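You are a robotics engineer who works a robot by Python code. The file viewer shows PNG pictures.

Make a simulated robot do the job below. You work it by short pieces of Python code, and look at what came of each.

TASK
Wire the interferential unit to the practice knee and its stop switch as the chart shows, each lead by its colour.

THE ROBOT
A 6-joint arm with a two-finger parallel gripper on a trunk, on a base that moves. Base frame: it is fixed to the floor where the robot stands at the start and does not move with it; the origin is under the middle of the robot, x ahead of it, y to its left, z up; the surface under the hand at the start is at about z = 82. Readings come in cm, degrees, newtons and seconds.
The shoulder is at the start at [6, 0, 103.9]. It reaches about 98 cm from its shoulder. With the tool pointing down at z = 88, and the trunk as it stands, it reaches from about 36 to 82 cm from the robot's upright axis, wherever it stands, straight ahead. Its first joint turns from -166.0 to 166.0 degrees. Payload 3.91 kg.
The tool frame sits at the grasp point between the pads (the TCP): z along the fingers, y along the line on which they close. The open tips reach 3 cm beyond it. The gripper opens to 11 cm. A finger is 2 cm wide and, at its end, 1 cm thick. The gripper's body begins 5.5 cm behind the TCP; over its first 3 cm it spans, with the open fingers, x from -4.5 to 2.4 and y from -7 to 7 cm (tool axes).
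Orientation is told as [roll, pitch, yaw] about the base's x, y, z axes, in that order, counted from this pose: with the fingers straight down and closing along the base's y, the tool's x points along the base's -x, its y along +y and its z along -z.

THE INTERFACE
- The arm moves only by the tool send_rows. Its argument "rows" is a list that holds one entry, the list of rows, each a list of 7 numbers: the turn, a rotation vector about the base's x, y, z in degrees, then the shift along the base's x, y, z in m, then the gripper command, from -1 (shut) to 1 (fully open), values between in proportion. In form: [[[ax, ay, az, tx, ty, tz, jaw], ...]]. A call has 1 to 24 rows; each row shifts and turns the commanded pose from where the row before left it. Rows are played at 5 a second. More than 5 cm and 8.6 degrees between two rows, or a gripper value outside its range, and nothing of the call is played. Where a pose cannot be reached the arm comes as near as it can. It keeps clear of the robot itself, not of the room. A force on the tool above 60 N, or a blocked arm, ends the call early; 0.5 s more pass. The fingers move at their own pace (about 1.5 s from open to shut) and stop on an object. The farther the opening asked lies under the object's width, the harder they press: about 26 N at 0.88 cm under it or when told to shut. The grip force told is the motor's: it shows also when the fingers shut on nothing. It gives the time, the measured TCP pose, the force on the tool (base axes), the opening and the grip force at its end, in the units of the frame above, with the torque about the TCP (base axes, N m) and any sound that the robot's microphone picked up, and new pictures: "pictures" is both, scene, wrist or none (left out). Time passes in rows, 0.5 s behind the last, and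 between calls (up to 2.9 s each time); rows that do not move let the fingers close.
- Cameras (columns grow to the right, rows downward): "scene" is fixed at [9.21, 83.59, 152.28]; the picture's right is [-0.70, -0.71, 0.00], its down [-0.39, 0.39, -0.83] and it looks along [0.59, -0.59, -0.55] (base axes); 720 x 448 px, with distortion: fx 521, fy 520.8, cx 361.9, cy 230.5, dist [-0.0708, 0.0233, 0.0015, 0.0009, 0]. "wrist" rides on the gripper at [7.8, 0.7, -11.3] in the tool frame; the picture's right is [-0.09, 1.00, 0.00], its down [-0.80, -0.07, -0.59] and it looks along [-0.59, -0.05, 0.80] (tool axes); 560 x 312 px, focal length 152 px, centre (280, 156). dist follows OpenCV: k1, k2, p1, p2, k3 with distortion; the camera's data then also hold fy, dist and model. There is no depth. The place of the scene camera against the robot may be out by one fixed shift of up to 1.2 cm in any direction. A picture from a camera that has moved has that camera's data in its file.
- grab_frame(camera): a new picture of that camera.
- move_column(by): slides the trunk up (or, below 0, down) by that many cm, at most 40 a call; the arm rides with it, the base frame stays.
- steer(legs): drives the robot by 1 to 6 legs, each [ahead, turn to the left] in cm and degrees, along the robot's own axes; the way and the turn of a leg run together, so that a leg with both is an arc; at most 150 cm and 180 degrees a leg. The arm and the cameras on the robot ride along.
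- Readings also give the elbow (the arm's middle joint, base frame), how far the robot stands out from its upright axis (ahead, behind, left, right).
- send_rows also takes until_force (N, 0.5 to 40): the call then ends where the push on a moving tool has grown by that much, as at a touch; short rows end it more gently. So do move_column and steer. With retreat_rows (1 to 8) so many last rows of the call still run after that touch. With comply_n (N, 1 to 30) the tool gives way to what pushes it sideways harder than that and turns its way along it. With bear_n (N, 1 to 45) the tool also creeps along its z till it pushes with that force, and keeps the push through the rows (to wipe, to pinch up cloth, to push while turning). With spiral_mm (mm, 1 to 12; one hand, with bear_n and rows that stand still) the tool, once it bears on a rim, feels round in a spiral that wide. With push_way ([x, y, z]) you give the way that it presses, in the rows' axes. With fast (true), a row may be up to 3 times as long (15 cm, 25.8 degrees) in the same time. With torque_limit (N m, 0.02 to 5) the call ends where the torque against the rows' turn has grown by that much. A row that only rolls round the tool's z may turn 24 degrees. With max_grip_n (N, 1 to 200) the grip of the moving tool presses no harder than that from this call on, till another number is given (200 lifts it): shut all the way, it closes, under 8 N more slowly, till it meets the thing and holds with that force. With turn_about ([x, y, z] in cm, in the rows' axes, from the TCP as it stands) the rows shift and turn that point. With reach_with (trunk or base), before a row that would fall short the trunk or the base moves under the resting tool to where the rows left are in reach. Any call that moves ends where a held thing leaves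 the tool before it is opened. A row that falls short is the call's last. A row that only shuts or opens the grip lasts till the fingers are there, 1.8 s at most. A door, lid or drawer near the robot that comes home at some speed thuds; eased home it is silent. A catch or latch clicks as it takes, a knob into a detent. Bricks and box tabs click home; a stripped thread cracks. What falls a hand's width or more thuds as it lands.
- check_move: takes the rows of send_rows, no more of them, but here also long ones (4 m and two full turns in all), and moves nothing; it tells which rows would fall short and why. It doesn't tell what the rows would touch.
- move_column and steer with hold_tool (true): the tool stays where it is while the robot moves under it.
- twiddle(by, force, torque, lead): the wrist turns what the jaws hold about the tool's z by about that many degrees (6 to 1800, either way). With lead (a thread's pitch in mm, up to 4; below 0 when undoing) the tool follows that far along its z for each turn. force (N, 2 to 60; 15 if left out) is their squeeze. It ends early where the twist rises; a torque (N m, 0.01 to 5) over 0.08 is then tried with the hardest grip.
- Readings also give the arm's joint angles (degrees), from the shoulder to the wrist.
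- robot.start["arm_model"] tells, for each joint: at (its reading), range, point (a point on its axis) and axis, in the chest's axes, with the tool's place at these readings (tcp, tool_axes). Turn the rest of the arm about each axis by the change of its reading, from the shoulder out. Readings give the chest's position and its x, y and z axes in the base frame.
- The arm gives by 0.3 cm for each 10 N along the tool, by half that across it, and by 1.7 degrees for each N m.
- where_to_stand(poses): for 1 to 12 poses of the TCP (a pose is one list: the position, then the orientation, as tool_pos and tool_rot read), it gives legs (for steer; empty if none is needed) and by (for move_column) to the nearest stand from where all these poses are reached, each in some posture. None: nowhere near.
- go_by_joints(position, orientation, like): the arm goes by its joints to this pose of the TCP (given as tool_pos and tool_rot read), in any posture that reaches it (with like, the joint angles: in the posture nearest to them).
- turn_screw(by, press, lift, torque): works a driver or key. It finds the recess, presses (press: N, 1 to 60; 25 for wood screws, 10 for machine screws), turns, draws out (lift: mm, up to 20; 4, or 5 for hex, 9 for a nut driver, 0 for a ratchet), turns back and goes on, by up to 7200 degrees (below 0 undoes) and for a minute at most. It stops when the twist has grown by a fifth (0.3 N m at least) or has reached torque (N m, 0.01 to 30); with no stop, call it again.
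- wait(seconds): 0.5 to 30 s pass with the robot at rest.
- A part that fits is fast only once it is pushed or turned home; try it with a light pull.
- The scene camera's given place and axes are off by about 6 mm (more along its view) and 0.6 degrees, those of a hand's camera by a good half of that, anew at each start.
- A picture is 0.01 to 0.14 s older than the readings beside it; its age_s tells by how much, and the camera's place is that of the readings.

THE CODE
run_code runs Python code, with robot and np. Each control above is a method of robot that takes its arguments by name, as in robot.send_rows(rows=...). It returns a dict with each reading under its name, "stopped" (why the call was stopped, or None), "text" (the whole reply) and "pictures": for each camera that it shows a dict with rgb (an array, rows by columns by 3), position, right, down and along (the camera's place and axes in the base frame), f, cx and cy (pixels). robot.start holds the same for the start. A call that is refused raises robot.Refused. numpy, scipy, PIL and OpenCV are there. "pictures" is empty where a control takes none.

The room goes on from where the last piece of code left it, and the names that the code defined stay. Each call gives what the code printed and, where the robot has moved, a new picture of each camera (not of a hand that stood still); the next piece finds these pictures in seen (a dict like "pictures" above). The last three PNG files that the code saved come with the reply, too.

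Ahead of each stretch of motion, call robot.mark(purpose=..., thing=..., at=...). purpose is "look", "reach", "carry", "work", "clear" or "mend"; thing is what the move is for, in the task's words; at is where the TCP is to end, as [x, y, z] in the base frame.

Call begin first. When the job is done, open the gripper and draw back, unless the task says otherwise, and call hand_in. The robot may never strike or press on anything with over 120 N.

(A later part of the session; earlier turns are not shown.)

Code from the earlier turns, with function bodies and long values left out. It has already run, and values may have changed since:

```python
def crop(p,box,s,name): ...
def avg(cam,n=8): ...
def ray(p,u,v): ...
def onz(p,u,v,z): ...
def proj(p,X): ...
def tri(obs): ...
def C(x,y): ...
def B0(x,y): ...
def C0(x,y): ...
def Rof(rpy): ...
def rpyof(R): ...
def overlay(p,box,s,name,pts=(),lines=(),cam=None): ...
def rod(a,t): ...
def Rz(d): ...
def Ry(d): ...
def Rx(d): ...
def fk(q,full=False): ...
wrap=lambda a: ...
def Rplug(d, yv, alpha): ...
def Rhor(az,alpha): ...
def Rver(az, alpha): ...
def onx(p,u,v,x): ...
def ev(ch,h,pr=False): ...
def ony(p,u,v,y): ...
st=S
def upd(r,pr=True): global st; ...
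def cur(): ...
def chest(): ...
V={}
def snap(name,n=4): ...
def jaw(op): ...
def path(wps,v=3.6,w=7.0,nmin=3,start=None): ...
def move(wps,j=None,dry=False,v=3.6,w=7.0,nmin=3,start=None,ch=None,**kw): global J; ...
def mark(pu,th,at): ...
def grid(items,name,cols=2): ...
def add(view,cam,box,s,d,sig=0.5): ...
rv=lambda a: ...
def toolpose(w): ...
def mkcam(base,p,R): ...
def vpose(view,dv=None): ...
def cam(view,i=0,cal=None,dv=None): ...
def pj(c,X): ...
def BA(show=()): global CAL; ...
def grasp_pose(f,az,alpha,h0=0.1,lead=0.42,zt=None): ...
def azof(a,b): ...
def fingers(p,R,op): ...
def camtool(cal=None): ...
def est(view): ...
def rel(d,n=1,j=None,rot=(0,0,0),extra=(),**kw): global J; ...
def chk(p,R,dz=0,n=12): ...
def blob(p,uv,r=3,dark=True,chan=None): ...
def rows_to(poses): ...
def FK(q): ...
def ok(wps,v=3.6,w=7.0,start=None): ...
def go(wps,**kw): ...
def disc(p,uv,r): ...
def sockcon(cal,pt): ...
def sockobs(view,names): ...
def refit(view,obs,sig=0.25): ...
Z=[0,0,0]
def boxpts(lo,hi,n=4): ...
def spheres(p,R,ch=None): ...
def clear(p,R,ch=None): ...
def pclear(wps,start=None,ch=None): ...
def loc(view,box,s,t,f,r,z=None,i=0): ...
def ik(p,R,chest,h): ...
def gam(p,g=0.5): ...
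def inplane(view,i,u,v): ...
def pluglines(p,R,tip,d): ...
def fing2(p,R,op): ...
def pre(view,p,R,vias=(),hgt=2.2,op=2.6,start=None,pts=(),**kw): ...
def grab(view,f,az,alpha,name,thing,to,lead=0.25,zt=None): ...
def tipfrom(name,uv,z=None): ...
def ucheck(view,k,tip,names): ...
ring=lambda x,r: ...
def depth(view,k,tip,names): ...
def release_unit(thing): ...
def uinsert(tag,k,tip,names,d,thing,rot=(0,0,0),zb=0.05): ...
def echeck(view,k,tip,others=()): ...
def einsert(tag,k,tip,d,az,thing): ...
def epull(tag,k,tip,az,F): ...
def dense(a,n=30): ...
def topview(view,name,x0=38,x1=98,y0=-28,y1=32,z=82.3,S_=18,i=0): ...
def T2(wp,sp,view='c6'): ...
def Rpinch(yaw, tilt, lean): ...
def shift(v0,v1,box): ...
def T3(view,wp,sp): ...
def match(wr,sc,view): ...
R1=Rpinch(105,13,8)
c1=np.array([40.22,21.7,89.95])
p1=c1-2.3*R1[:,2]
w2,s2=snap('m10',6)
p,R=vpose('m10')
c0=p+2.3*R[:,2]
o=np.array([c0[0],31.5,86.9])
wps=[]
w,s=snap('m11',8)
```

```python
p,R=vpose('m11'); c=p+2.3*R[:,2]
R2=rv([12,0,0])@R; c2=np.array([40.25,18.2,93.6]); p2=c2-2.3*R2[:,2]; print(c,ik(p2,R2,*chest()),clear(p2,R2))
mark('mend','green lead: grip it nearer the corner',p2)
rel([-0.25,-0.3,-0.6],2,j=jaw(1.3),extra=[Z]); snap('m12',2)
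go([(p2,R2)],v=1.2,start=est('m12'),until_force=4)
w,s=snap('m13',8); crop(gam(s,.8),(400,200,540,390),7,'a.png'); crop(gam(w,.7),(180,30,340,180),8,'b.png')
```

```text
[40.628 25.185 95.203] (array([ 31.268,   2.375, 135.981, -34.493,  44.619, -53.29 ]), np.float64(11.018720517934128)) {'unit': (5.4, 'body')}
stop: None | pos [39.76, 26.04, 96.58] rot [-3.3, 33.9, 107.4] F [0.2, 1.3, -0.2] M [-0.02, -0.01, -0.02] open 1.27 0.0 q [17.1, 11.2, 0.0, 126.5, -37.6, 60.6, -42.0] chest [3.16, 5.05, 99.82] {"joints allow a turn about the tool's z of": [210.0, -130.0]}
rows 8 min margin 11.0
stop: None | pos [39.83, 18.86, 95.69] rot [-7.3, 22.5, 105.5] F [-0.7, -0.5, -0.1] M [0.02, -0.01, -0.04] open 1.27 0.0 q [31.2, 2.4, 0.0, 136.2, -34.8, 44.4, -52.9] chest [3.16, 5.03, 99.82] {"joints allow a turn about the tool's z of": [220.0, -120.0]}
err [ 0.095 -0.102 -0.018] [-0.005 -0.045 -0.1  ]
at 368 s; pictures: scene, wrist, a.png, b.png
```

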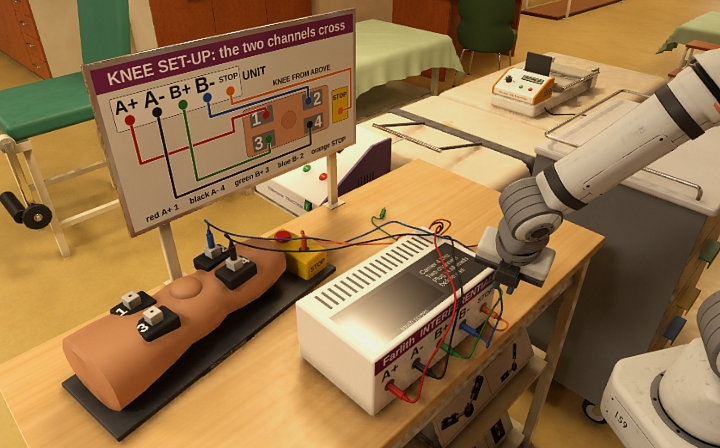

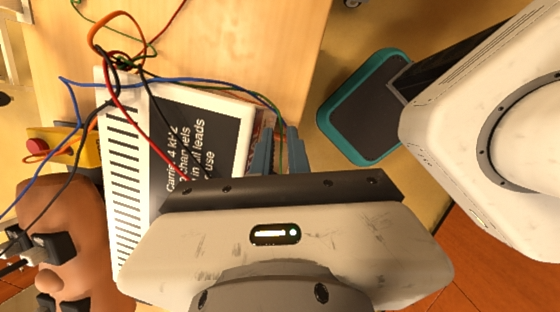

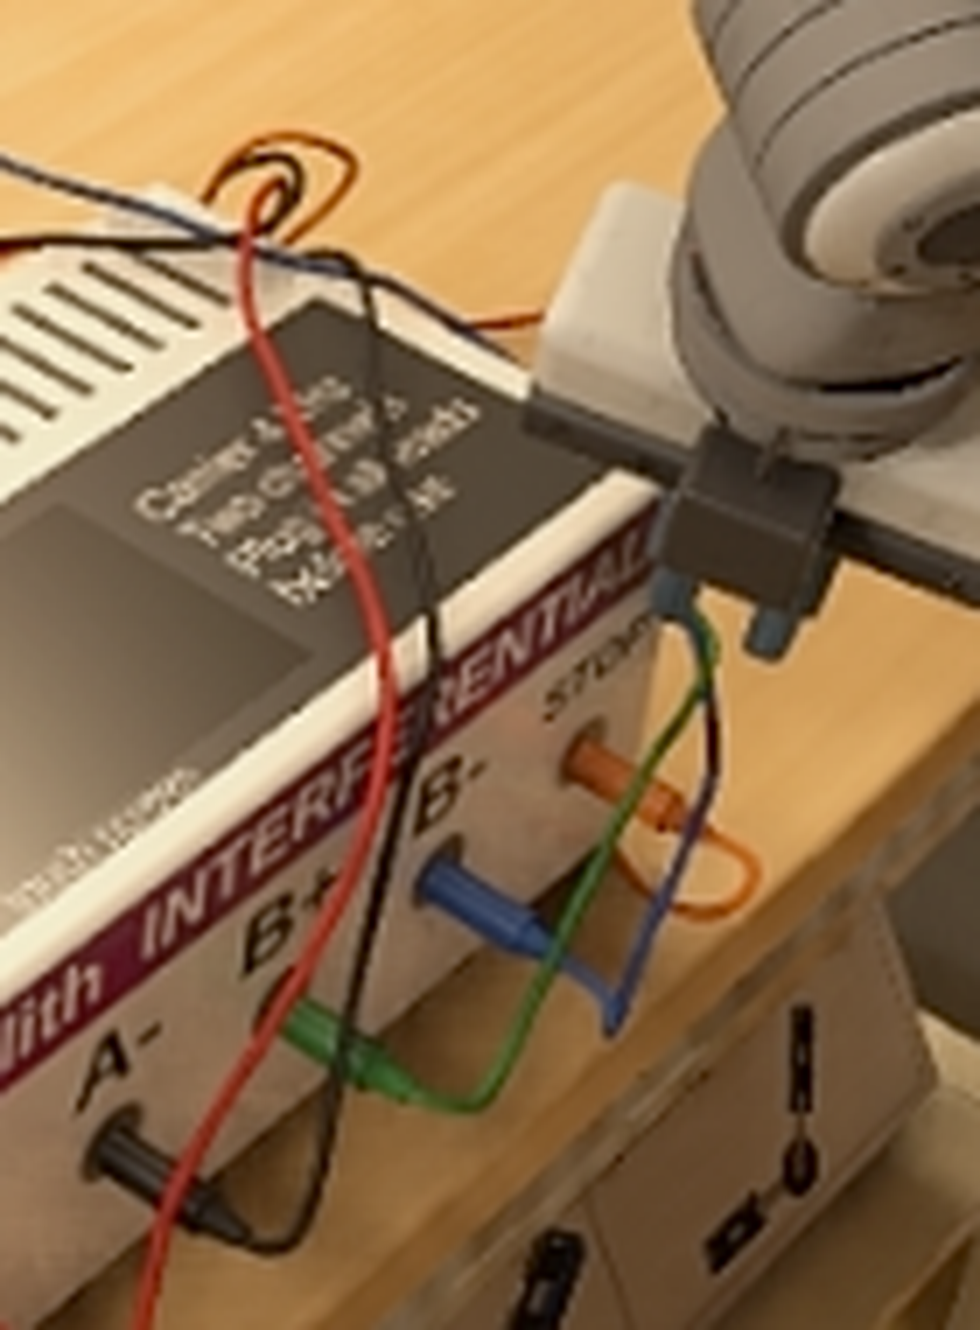

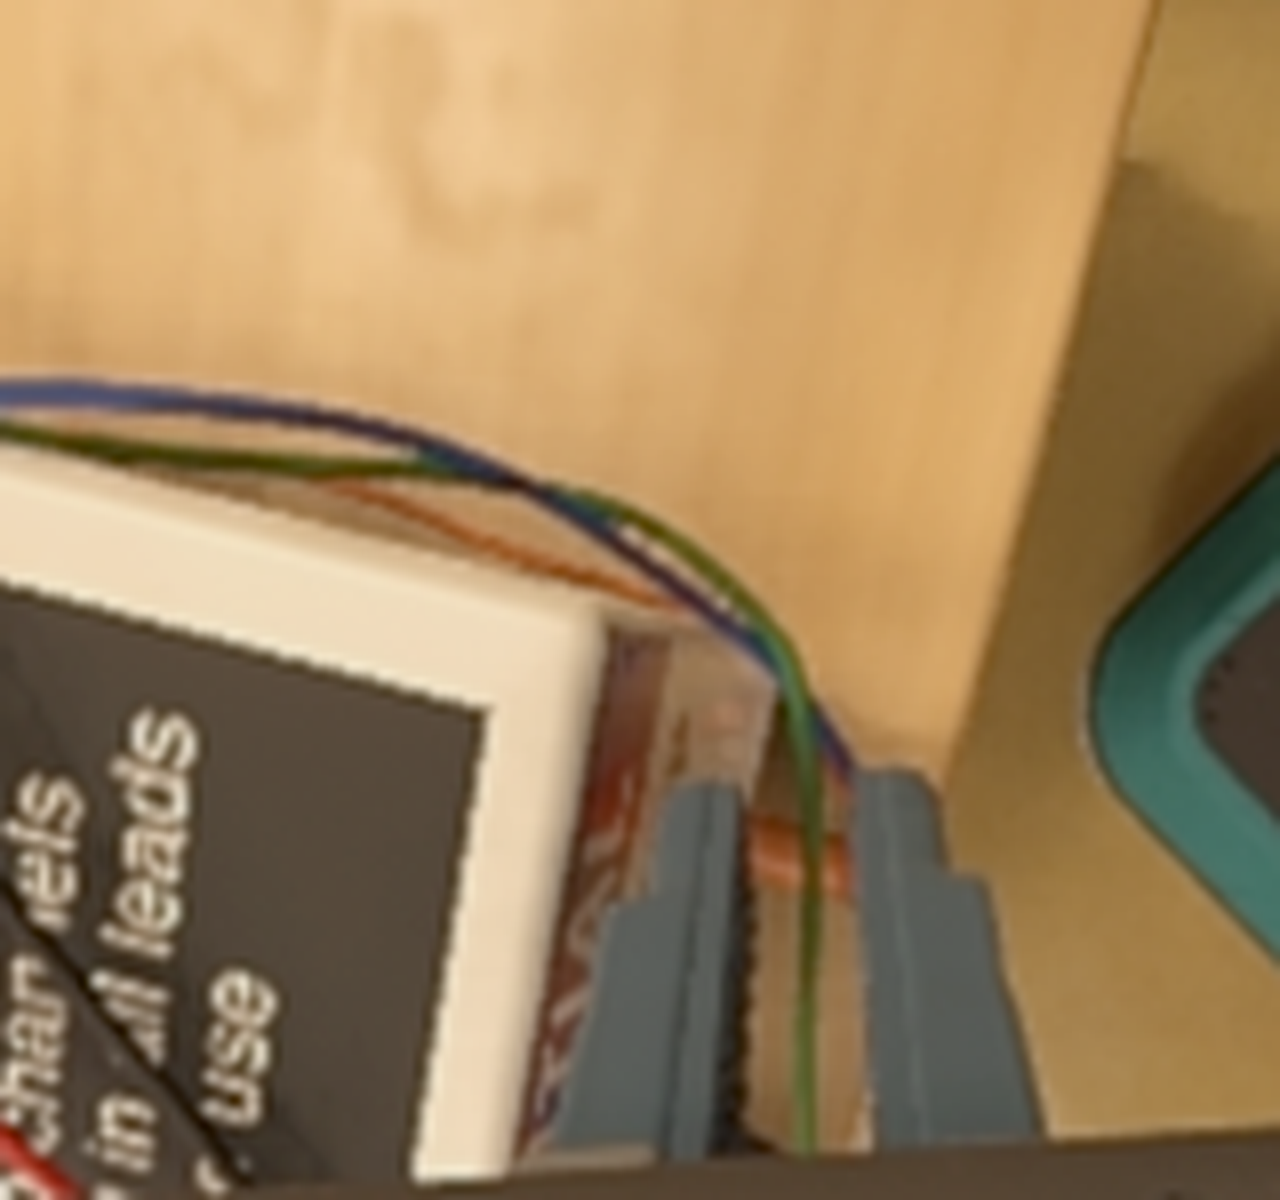

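```python
G=match(np.array([(740,605),(785,665),(810,760),(812,860),(808,960),(805,1060)])/8+[180,30],np.array([(693,605),(712,645),(705,685),(665,745),(610,850),(560,950),(500,1080)])/7+[400,200],'m13')
B=match(np.array([(700,600),(770,660),(820,725),(850,770)])/8+[180,30],np.array([(680,590),(700,650),(712,720),(712,780),(690,840),(650,930),(612,1020)])/7+[400,200],'m13')
p,R=vpose('m13'); print((G-p)@R); print((B-p)@R)
```

```text
[272.5   105.625] (array([42.6, 15.1, 89.9]), 0.01)
[278.125 113.125] (array([43.1, 15.9, 81.7]), 0.0)
[281.25 125.  ] (array([40.9, 17. , 90.6]), 0.0)
[281.5 137.5] (array([40.3, 18.3, 92. ]), 0.0)
[281. 150.] (array([40.5, 21. , 86.9]), 0.0)
[280.625 162.5  ] (array([39.6, 20.4, 94.3]), 0.0)
[267.5 105. ] (array([43.1, 15.2, 90.2]), 0.13)
[276.25 112.5 ] (array([42. , 15.8, 89.6]), 0.01)
[282.5   120.625] (array([41.1, 16.6, 89.1]), 0.01)
[286.25 126.25] (array([40.4, 17.2, 88.8]), 0.01)
[[ 1.913 -0.848  7.145]
 [-1.811 -0.597 14.507]
 [ 0.069  0.079  5.492]
 [-0.701  0.073  3.644]
 [-5.006 -0.353  7.468]
 [-1.865 -0.195  0.683]]
[[ 2.062 -1.386  6.95 ]
 [ 1.027 -0.465  7.053]
 [-0.099  0.193  7.044]
 [-0.92   0.701  6.963]]
at 368 s; pictures: none, as the robot has not moved
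```

```python
w,s=snap('m13',30)
def wid(view,u,v,hw=4):
    im=V[view][0]['rgb'].astype(float)[int(v)-1:int(v)+2,int(round(u))-hw-1:int(round(u))+hw+1,0].mean(0); bg=np.linspace(im[:2].mean(),im[-2:].mean(),len(im)); a=(bg-im)/bg
    return round(a.sum()/a.max(),2),im.round()
for view,X in (('m9',[41.4,18.5,90.6]),('m8',[41,19.9,90.5]),('m8',[40.5,21.6,90]),('m1',[41,19.9,90.5])):
    c=cam(view); uv=pj(c,X); print(view,uv,(np.array(X)-c['position'])@c['along'],wid(view,*uv))
for uv in ((281.2,126),(281.2,146),(281,152),(280.7,160),(280.5,168)): print(uv,wid('m13',*uv,hw=3))
grid([(gam(V['m13'][1],.7),(470,265,525,360),11),(gam(V['m8'][1],.7),(470,265,525,360),11)],'a.png')
grid([(gam(V['m13'][0],.7),(245,85,305,175),11),(gam(V['m12'][0],.7),(250,35,310,125),11)],'b.png')
```

```text
m9 [270.961 112.626] 13.586160373799565 (np.float64(3.08), array([ 98.,  99., 102.,  97.,  52.,  18.,  16.,  43.,  84.,  96.]))
m8 [282.767 106.445] 19.599413378555603 (np.float64(3.38), array([ 87.,  79.,  75.,  69.,  68.,  57.,  76., 107., 116., 118.]))
m8 [284.947 117.633] 21.06007078260691 (np.float64(3.07), array([ 69.,  72.,  69.,  64.,  63.,  58.,  84., 101., 108., 108.]))
m1 [284.177 110.43 ] 21.421957465343823 (np.float64(3.3), array([ 84.,  79.,  77.,  73.,  60.,  59.,  87., 109., 118., 120.]))
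(281.2, 126) (np.float64(3.23), array([54., 50., 45., 45., 45., 56., 78., 70.]))
(281.2, 146) (np.float64(2.59), array([106., 108.,  99.,  56.,  45.,  72., 111., 120.]))
(281, 152) (np.float64(2.58), array([116., 115.,  99.,  59.,  64., 104., 125., 130.]))
(280.7, 160) (np.float64(2.53), array([118., 111.,  85.,  63.,  74., 122., 133., 132.]))
(280.5, 168) (np.float64(2.76), array([ 98.,  96.,  91.,  84.,  71.,  70., 108., 119.]))
at 368 s; pictures: a.png, b.png
```

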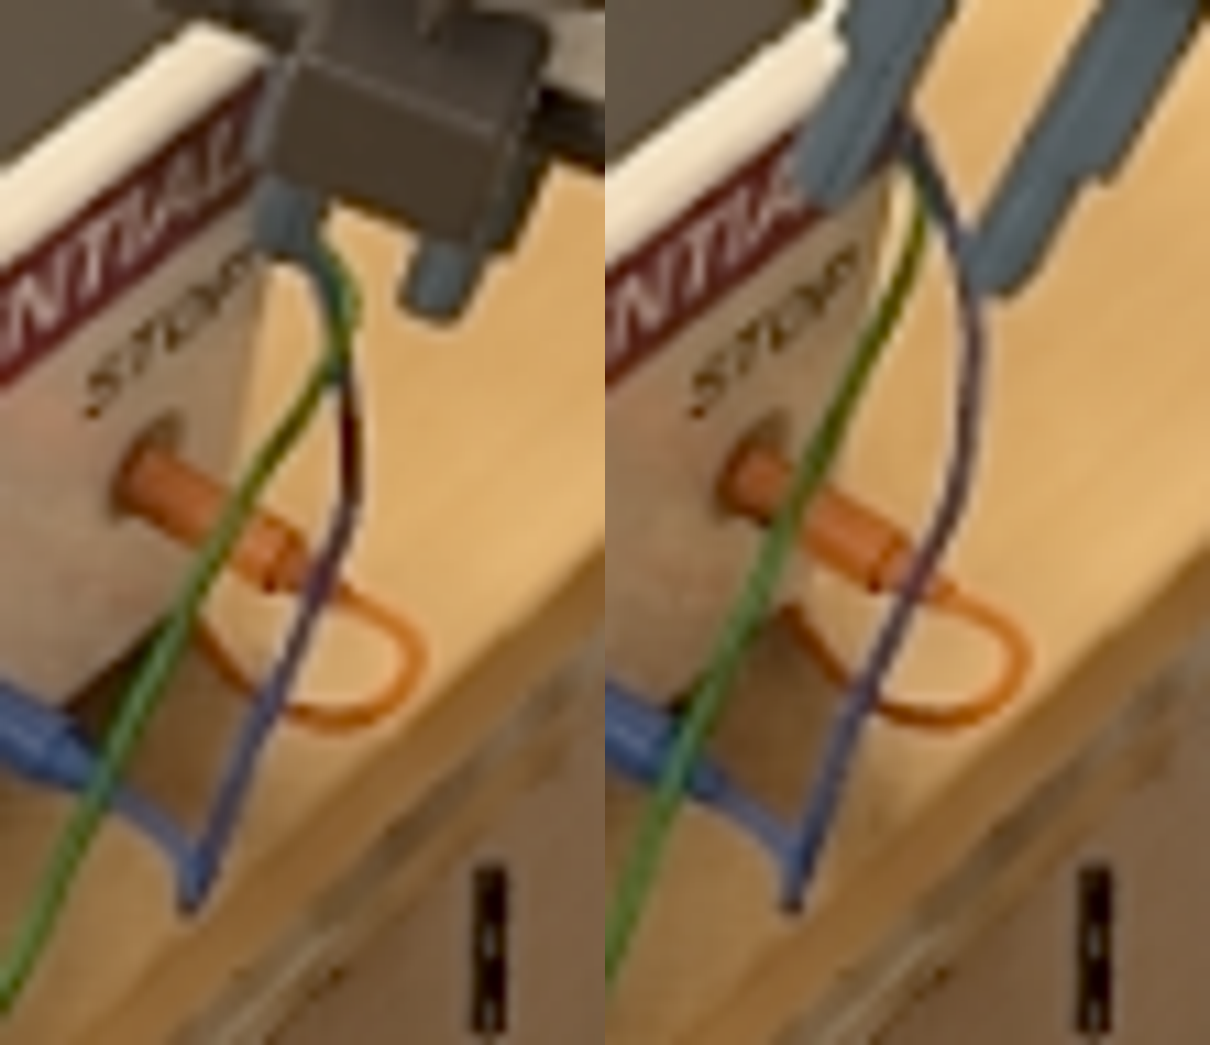

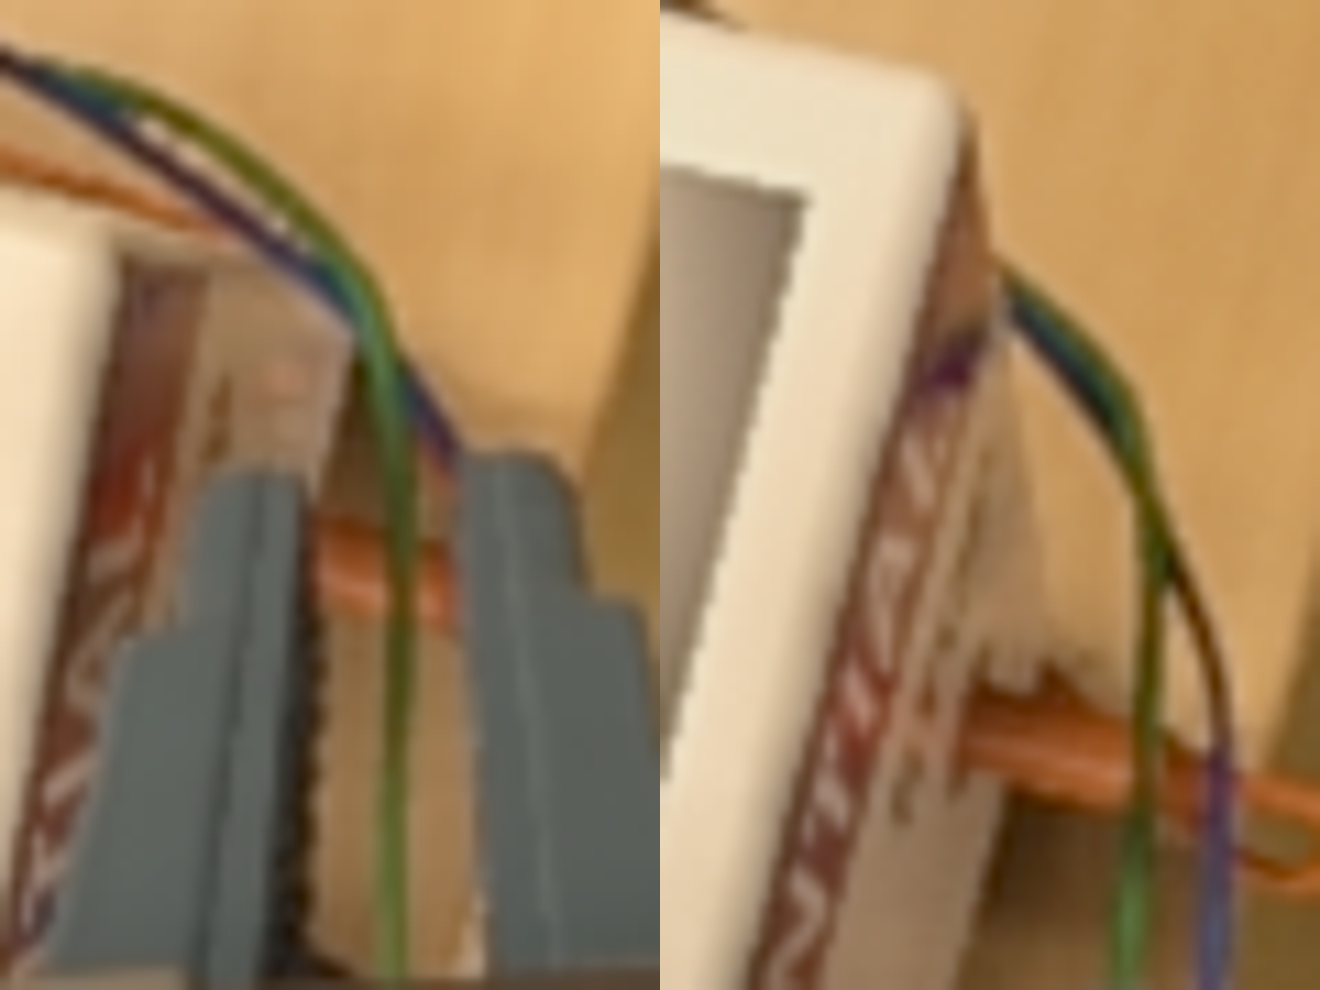

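```python
def T4(obs):
    A=np.zeros((3,3)); b=np.zeros(3)
    for c,uv in obs:
        o,r=ray(c,*uv); r=r/np.linalg.norm(r); M=np.eye(3)-np.outer(r,r); A+=M; b+=M@o
    X=np.linalg.solve(A,b); return X,[(pj(c,X)-uv).round(1) for c,uv in obs]
print(T4([(cam('m13'),(280,118.2)),(cam('m12'),(294.1,80.9)),(cam('m13',1),(500.9,296.8))]))
for z in (88.5,89,89.5):
    print(z,[onz(cam('m13'),*uv,z).round(1) for uv in ((281.2,126),(281.5,137),(281.2,146),(280.7,160))],[onz(cam('m12'),*uv,z).round(1) for uv in ((294.3,90),(294,100),(293.2,110))],'blue',[onz(cam('m12'),*uv,z).round(1) for uv in ((298.5,90),(300.6,100),(300.6,110))])
```

```text
(array([41.269, 16.411, 89.044]), [array([1.3, 0.7]), array([-0.6, -1.2]), array([-0.6,  0.2])])
88.5 [array([41.1, 17.3, 88.5]), array([40.7, 18.8, 88.5]), array([40.5, 20. , 88.5]), array([40.1, 22. , 88.5])] [array([40.9, 17.5, 88.5]), array([40.5, 18.9, 88.5]), array([40.3, 20.3, 88.5])] blue [array([40.3, 17.4, 88.5]), array([39.6, 18.7, 88.5]), array([39.2, 20. , 88.5])]
89 [array([41.1, 17.3, 89. ]), array([40.7, 18.7, 89. ]), array([40.4, 19.9, 89. ]), array([40. , 21.8, 89. ])] [array([40.8, 17.7, 89. ]), array([40.5, 19. , 89. ]), array([40.2, 20.4, 89. ])] blue [array([40.2, 17.6, 89. ]), array([39.6, 18.8, 89. ]), array([39.2, 20.1, 89. ])]
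89.5 [array([41. , 17.2, 89.5]), array([40.6, 18.6, 89.5]), array([40.4, 19.8, 89.5]), array([40. , 21.7, 89.5])] [array([40.8, 17.9, 89.5]), array([40.4, 19.2, 89.5]), array([40.2, 20.5, 89.5])] blue [array([40.2, 17.8, 89.5]), array([39.6, 19. , 89.5]), array([39.2, 20.3, 89.5])]
at 368 s; pictures: none, as the robot has not moved
```

```python
R2=Rpinch(105,12,-8); c2=np.array([40.62,18.2,88.95]); p2=c2-2.3*R2[:,2]; print(ik(p2,R2,*chest()),clear(p2,R2))
go([(p2,R2)],v=1.0,start=est('m13'),until_force=3)
w,s=snap('m14',6)
if not st['stopped']: rel([0,0,0],1,j=jaw(0.12),extra=[Z])
w2,s2=snap('m15',6); p,R=vpose('m15'); print(p+2.3*R[:,2])
grid([(gam(w,.7),(220,60,330,180),6),(gam(w2,.7),(220,60,330,180),6)],'a.png'); crop(gam(s2,.8),(440,260,540,370),10,'b.png')
```

```text
(array([ 38.984,   5.391, 139.916, -24.961,  28.346, -63.924]), np.float64(7.083795998253549)) {'unit': (2.3, 'body')}
rows 7 min margin 7.1
stop: None | pos [40.28, 18.63, 91.16] rot [-9.2, 11.1, 105.1] F [-0.5, -0.6, -0.1] M [0.01, -0.03, -0.01] open 1.27 0.0 q [38.6, 5.6, 0.0, 139.6, -25.2, 28.8, -63.7] chest [3.17, 5.05, 99.82] {"joints allow a turn about the tool's z of": [230.0, -110.0]}
err [ 0.138  0.117 -0.018] [-0.358  0.253  0.098]
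stop: None | pos [40.16, 18.56, 91.24] rot [-9.7, 10.9, 105.1] F [-0.7, 0.4, -0.5] M [-0.02, 0.0, 0.0] open 0.26 26.2 q [38.8, 5.4, 0.0, 139.9, -25.2, 28.5, -63.8] chest [3.16, 5.04, 99.82] {'mean force': [-0.13, -0.18, -0.12], "joints allow a turn about the tool's z of": [230.0, -110.0]}
[40.601 18.242 88.988]
at 371 s; pictures: scene, wrist, a.png, b.png
```

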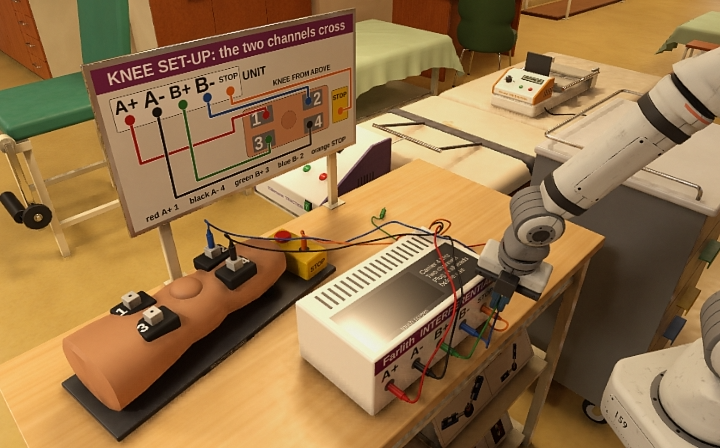

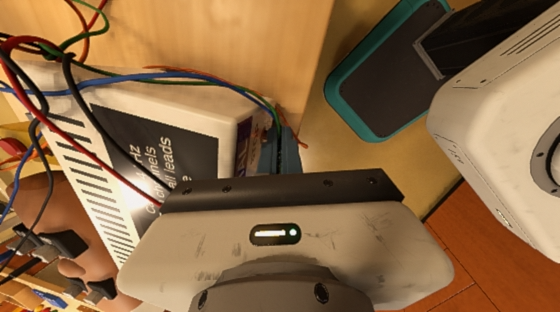

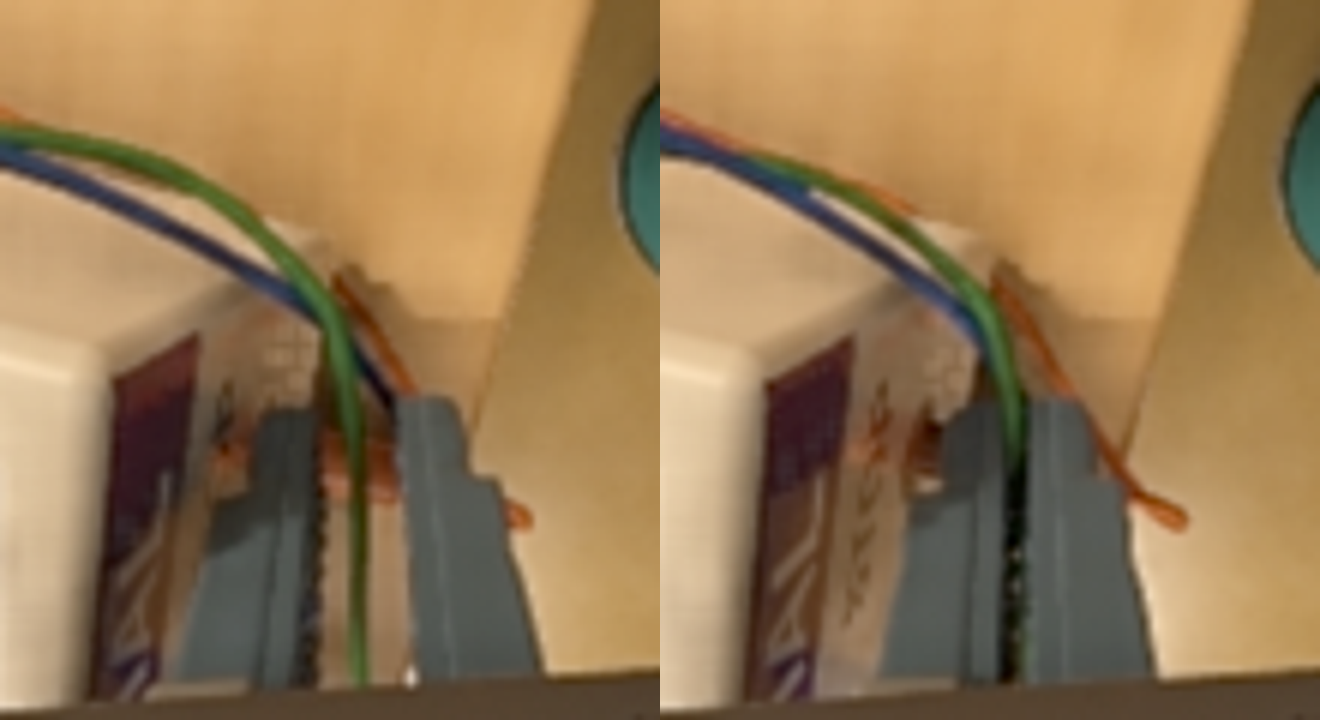

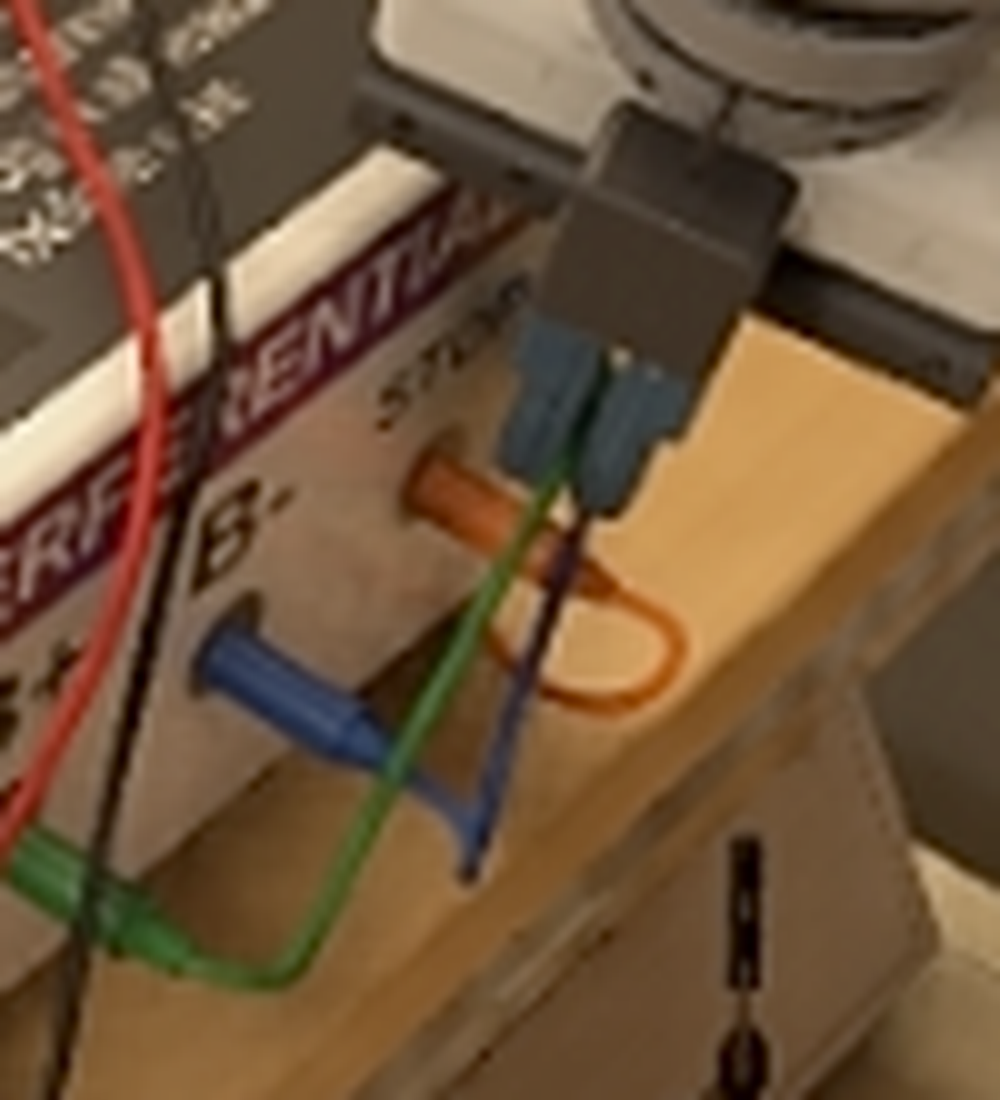

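```python
p,R=vpose('m15'); wps=[]
for c,b,y in (([40.4,19.0,93.3],12,0),([40.8,21.3,97.0],22,8),([42.6,23.8,98.6],26,22)):
    Rk=rv([-b,0,0])@R@rv([0,0,-y]); wps.append((np.array(c)-1.7*Rk[:,2],Rk))
mark('mend','green lead: lift it over the unit corner',wps[-1][0]); print(pclear(wps),rpyof(wps[-1][1]))
go(wps,v=1.0,w=5,start=est('m15'),until_force=4.5)
w,s=snap('m16',8); crop(gam(s,.8),(400,200,540,390),7,'a.png'); crop(gam(w,.8),(60,0,420,200),4,'b.png')
```

```text
{'unit': (2.4, 'body')} [ 13.809  33.469 135.078]
rows 14 min margin 7.0
stop: None | pos [42.22, 24.71, 100.03] rot [13.7, 33.6, 134.7] F [-0.2, 1.3, -2.5] M [0.03, 0.0, 0.01] open 0.26 25.4 q [20.3, 10.2, 0.0, 121.7, -37.6, 66.1, -70.3] chest [3.17, 5.07, 99.81] {"joints allow a turn about the tool's z of": [240.0, -100.0]}
err [-0.022 -0.02   0.053] [-0.028 -0.157 -0.318]
at 377 s; pictures: scene, wrist, a.png, b.png
```

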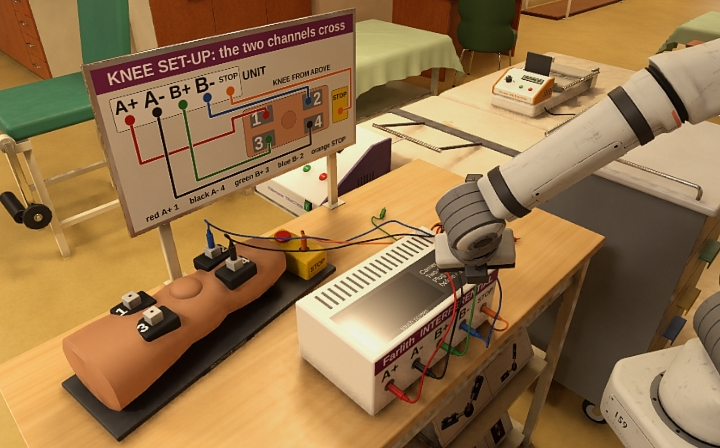

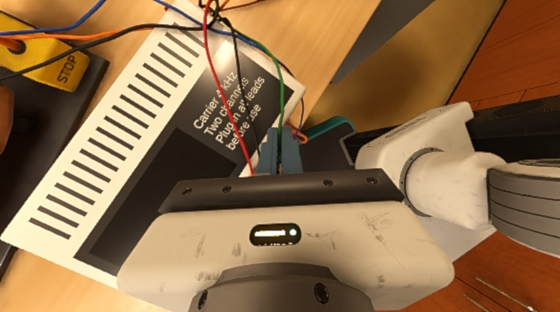

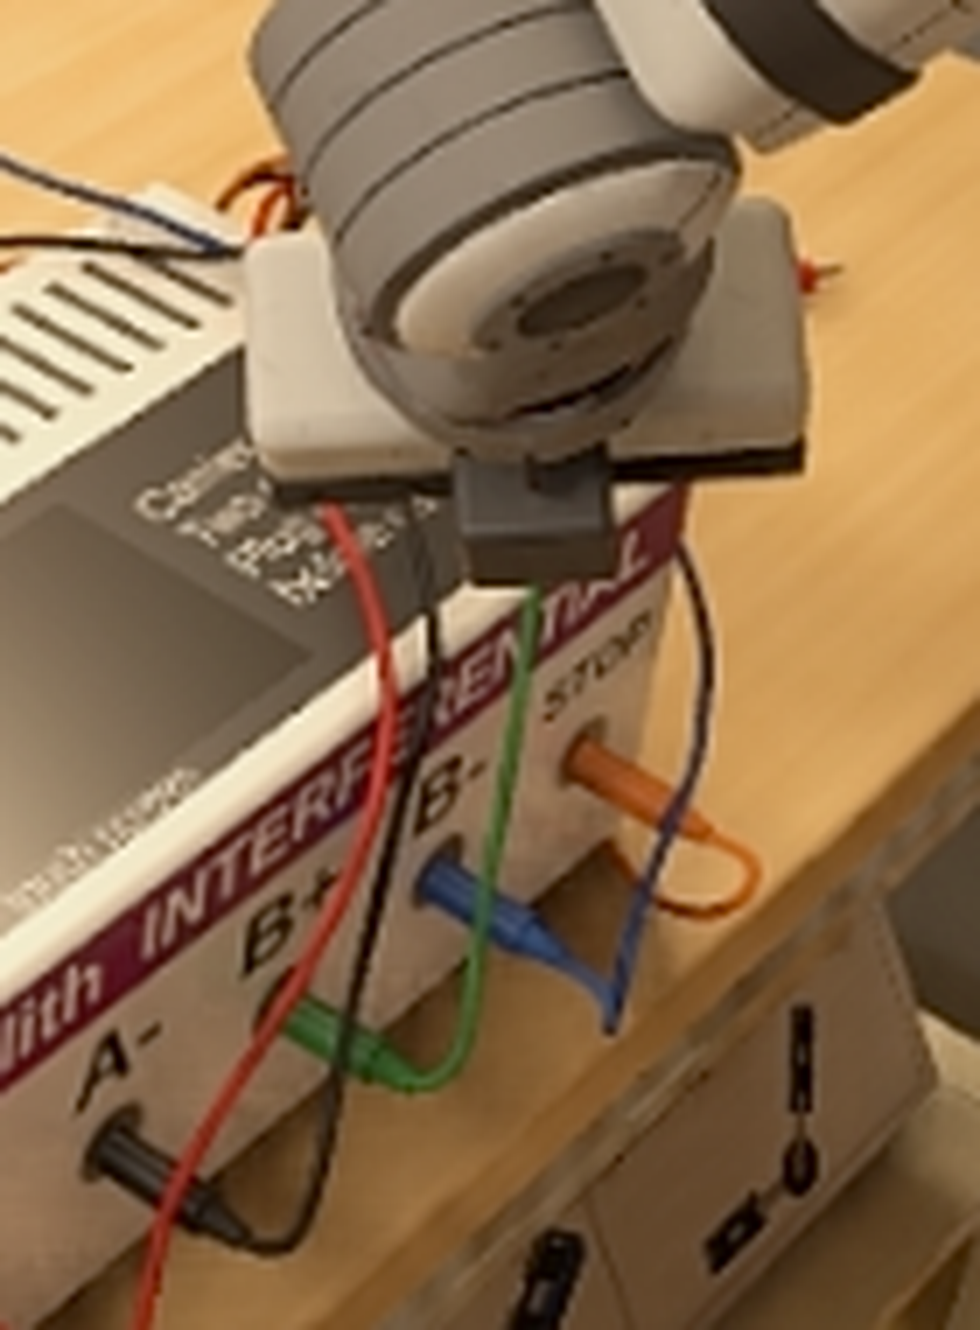

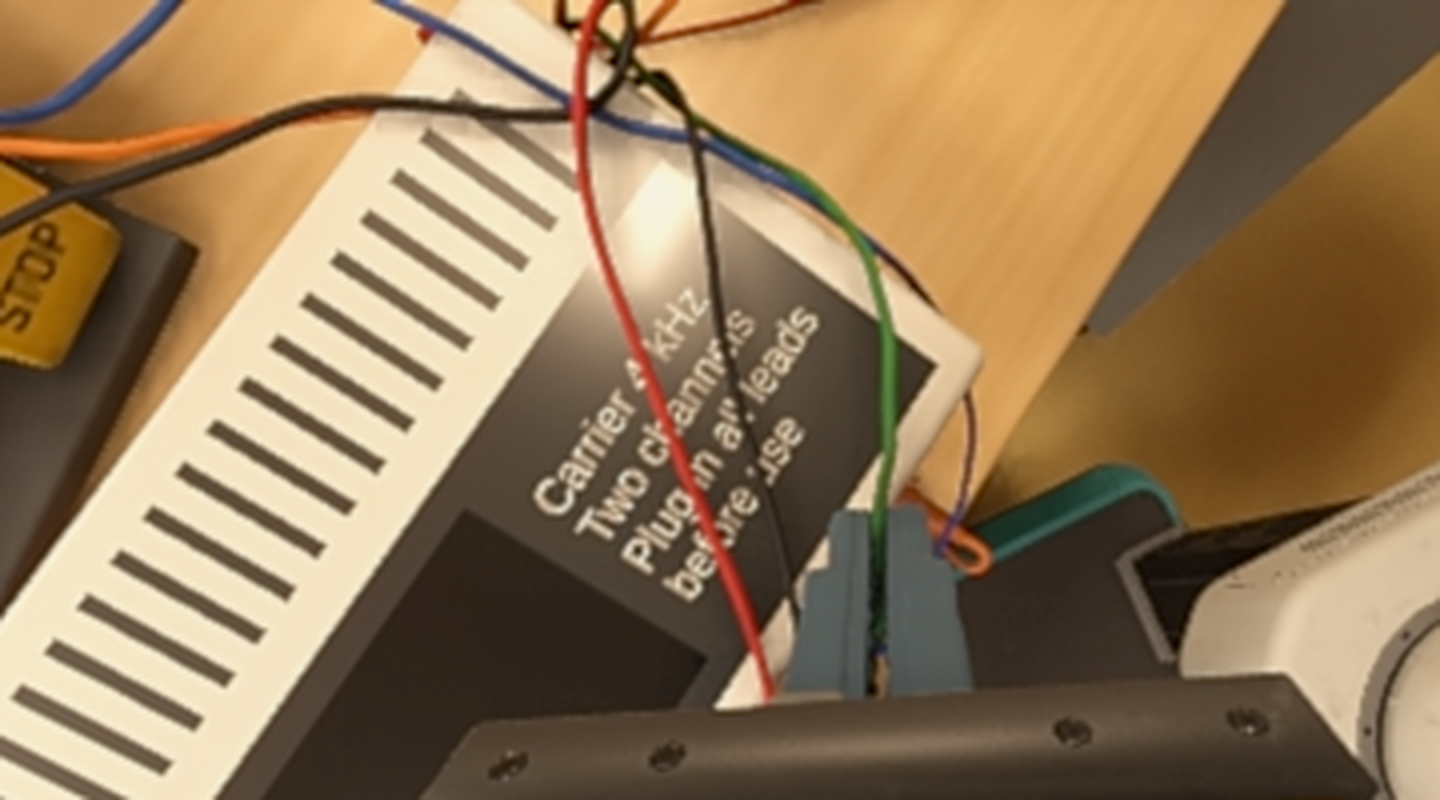

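```python
Rk=Rof([8,12,160]); pk=np.array([44.6,26.2,97.3])-1.7*Rk[:,2]; print(ik(pk,Rk,*chest()),clear(pk,Rk))
mark('mend','green lead: lay it on the unit top',pk)
go([(pk,Rk)],v=0.8,w=5,start=est('m16'),until_force=6)
w0,s0=snap('m17',4)
mark('clear','green lead',pk+[0,0,4])
rel([0,0,0],1,j=jaw(1.8),extra=[Z]); rel([0,0,4],3)
w,s=snap('m18',8); crop(gam(s,.8),(380,180,540,400),6,'a.png'); grid([(gam(w0,.8),(100,0,420,180),3),(gam(w,.8),(100,0,420,180),3)],'b.png')
```

```text
(array([  29.335,    8.078,  120.465,  -18.429,   51.456, -117.449]), np.float64(26.535056770471996)) {}
rows 10 min margin 25.1
stop: None | pos [44.41, 26.55, 98.9] rot [7.9, 11.9, 160.2] F [0.1, 0.0, 0.1] M [-0.01, -0.01, -0.01] open 0.26 26.4 q [29.3, 8.1, 0.0, 120.4, -18.4, 51.4, -117.8] chest [3.16, 5.04, 99.82] {"joints allow a turn about the tool's z of": [290.0, -50.0]}
err [ 0.058  0.008 -0.047] [0.126 0.061 0.221]
stop: None | pos [44.41, 26.55, 98.88] rot [8.0, 11.9, 160.2] F [0.1, 0.4, -0.1] M [-0.01, 0.04, -0.01] open 1.76 0.1 q [29.3, 8.2, 0.0, 120.4, -18.4, 51.4, -117.8] chest [3.16, 5.04, 99.82] {'mean force': [-0.29, -0.11, 0.08], "joints allow a turn about the tool's z of": [290.0, -50.0]}
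stop: None | pos [44.45, 26.36, 102.97] rot [7.9, 11.9, 160.2] F [0.4, -1.0, 0.1] M [0.01, 0.0, -0.03] open 1.76 0.0 q [29.3, 5.1, 0.0, 117.0, -17.0, 57.5, -120.2] chest [3.15, 5.04, 99.81] {"joints allow a turn about the tool's z of": [290.0, -50.0]}
at 381 s; pictures: scene, wrist, a.png, b.png
```

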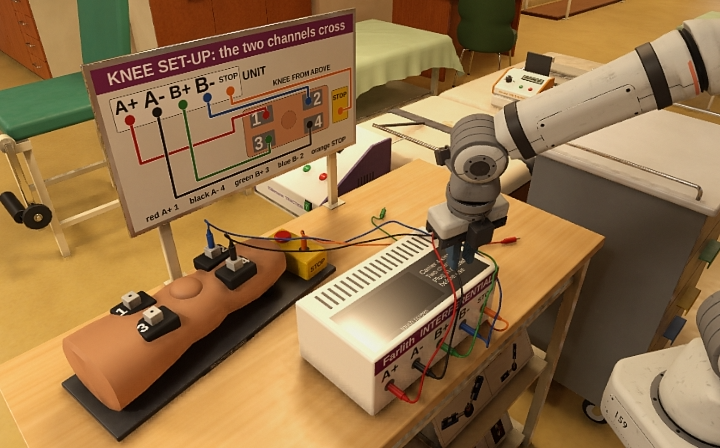

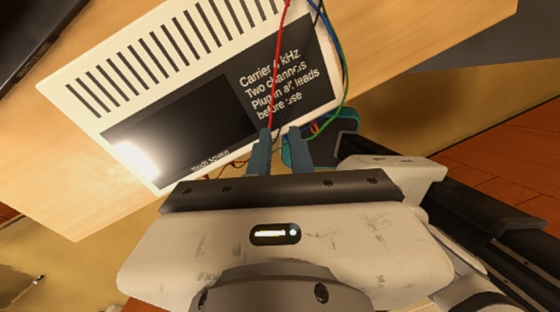

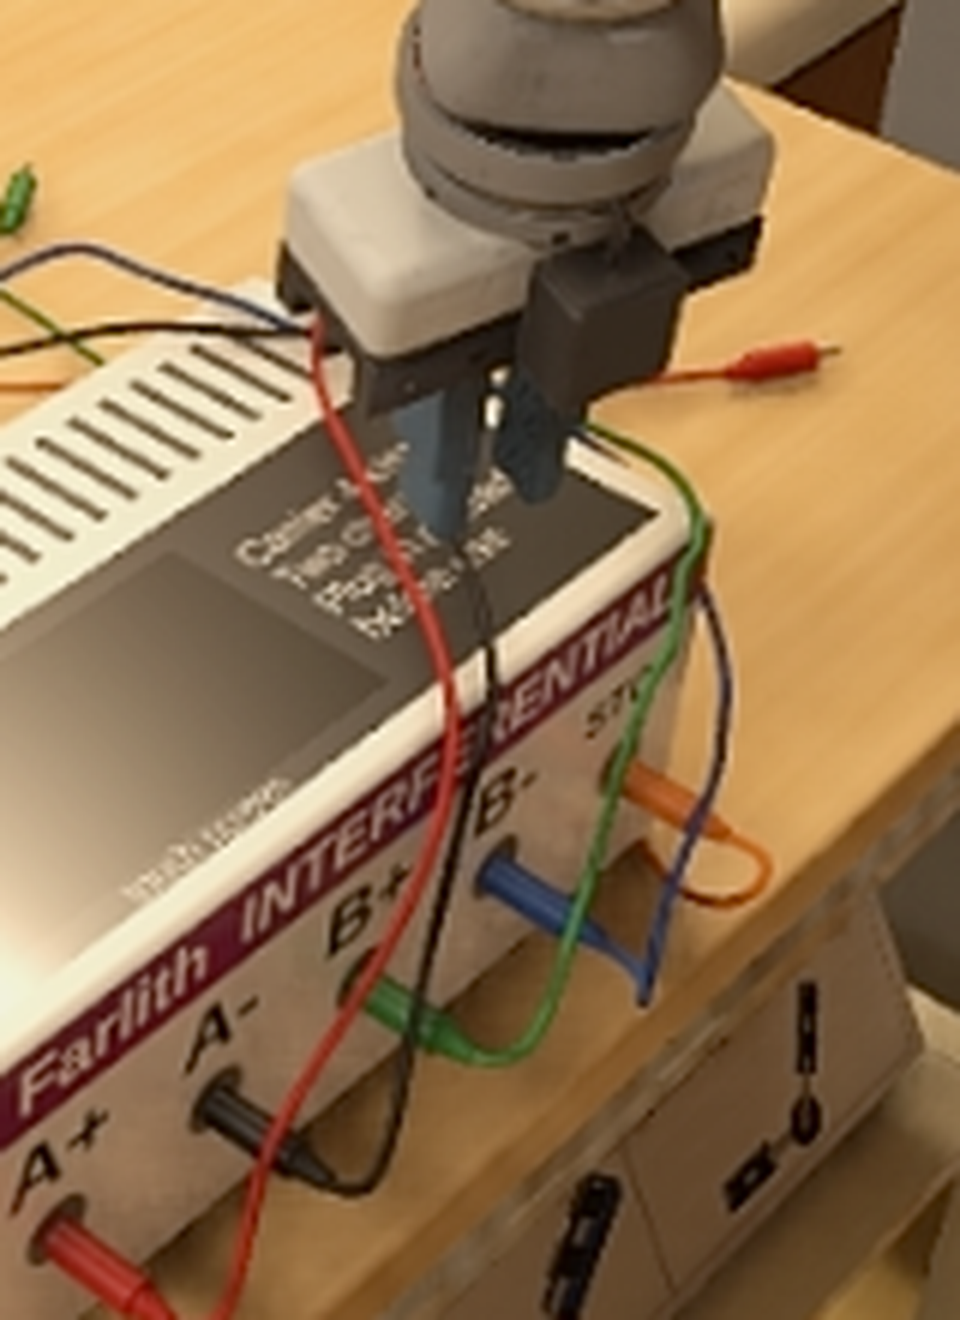

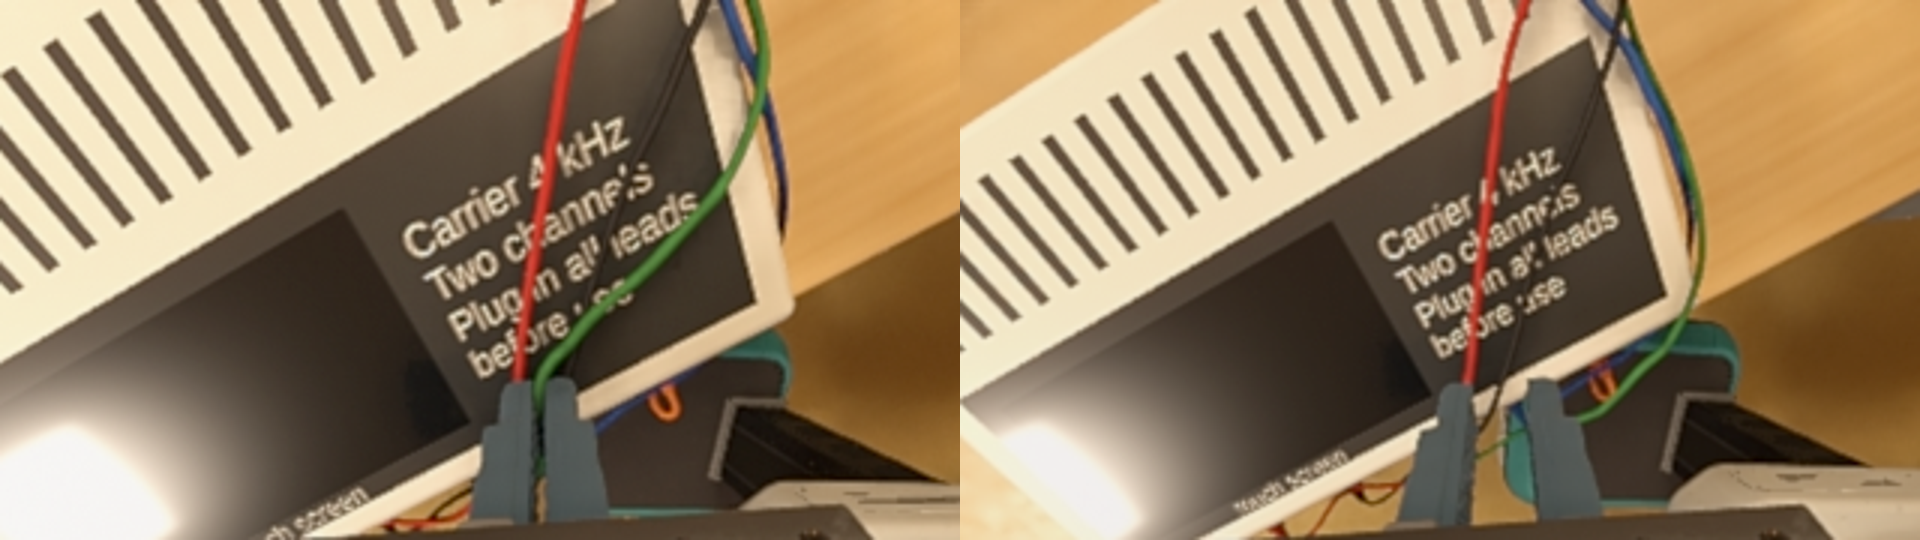

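```python
wr=np.array([(1672,120),(1697,190),(1702,250),(1688,315),(1660,355),(1605,410)]); wr=(wr-[960,0])/3+[100,0]
G=match(wr,np.array([(590,425),(640,447),(680,480),(698,525),(682,580),(675,640),(645,690),(612,780),(590,880),(565,970)])/6+[380,180],'m18')
```

```text
[337.333  40.   ] (array([51. ,  3.6, 72.5]), 0.02)
[345.667  63.333] (array([47.6, 14.6, 94.8]), 0.01)
[347.333  83.333] (array([44.7, 13.5, 91.8]), 0.0)
[342.667 105.   ] (array([43.5, 17.2, 96.6]), 0.04)
[333.333 118.333] (array([43.4, 19.6, 98.9]), 0.0)
[315.    136.667] (array([40.6, 21.5, 94.9]), 0.0)
at 381 s; pictures: none, as the robot has not moved
```

```python
w,s=snap('m18',24)
grid([(gam(w,.7),(295,40,365,150),9),(gam(s,.7),(465,240,515,320),12)],'a.png')
W_=lambda x,y:((x-960)/3+100,y/3); S_=lambda x,y:(380+x/6,180+y/6)
for a,b in (((1605,410),(645,690)),((1660,355),(680,600)),((1650,362),(675,640)),((1697,285),(698,525)),((1702,230),(670,470)),((1690,160),(620,438))): print(T2(W_(*a),S_(*b),'m18'))
```

```text
(array([40.1, 21.4, 93.8]), 1.21)
(array([41.6, 17.9, 94.2]), 0.96)
(array([41.1, 18.2, 93.3]), 1.22)
(array([43.7, 15.1, 93.8]), 0.08)
(array([45.9, 14.3, 93.9]), 0.5)
(array([48.7, 13.7, 93.1]), 1.05)
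at 381 s; pictures: a.png
```

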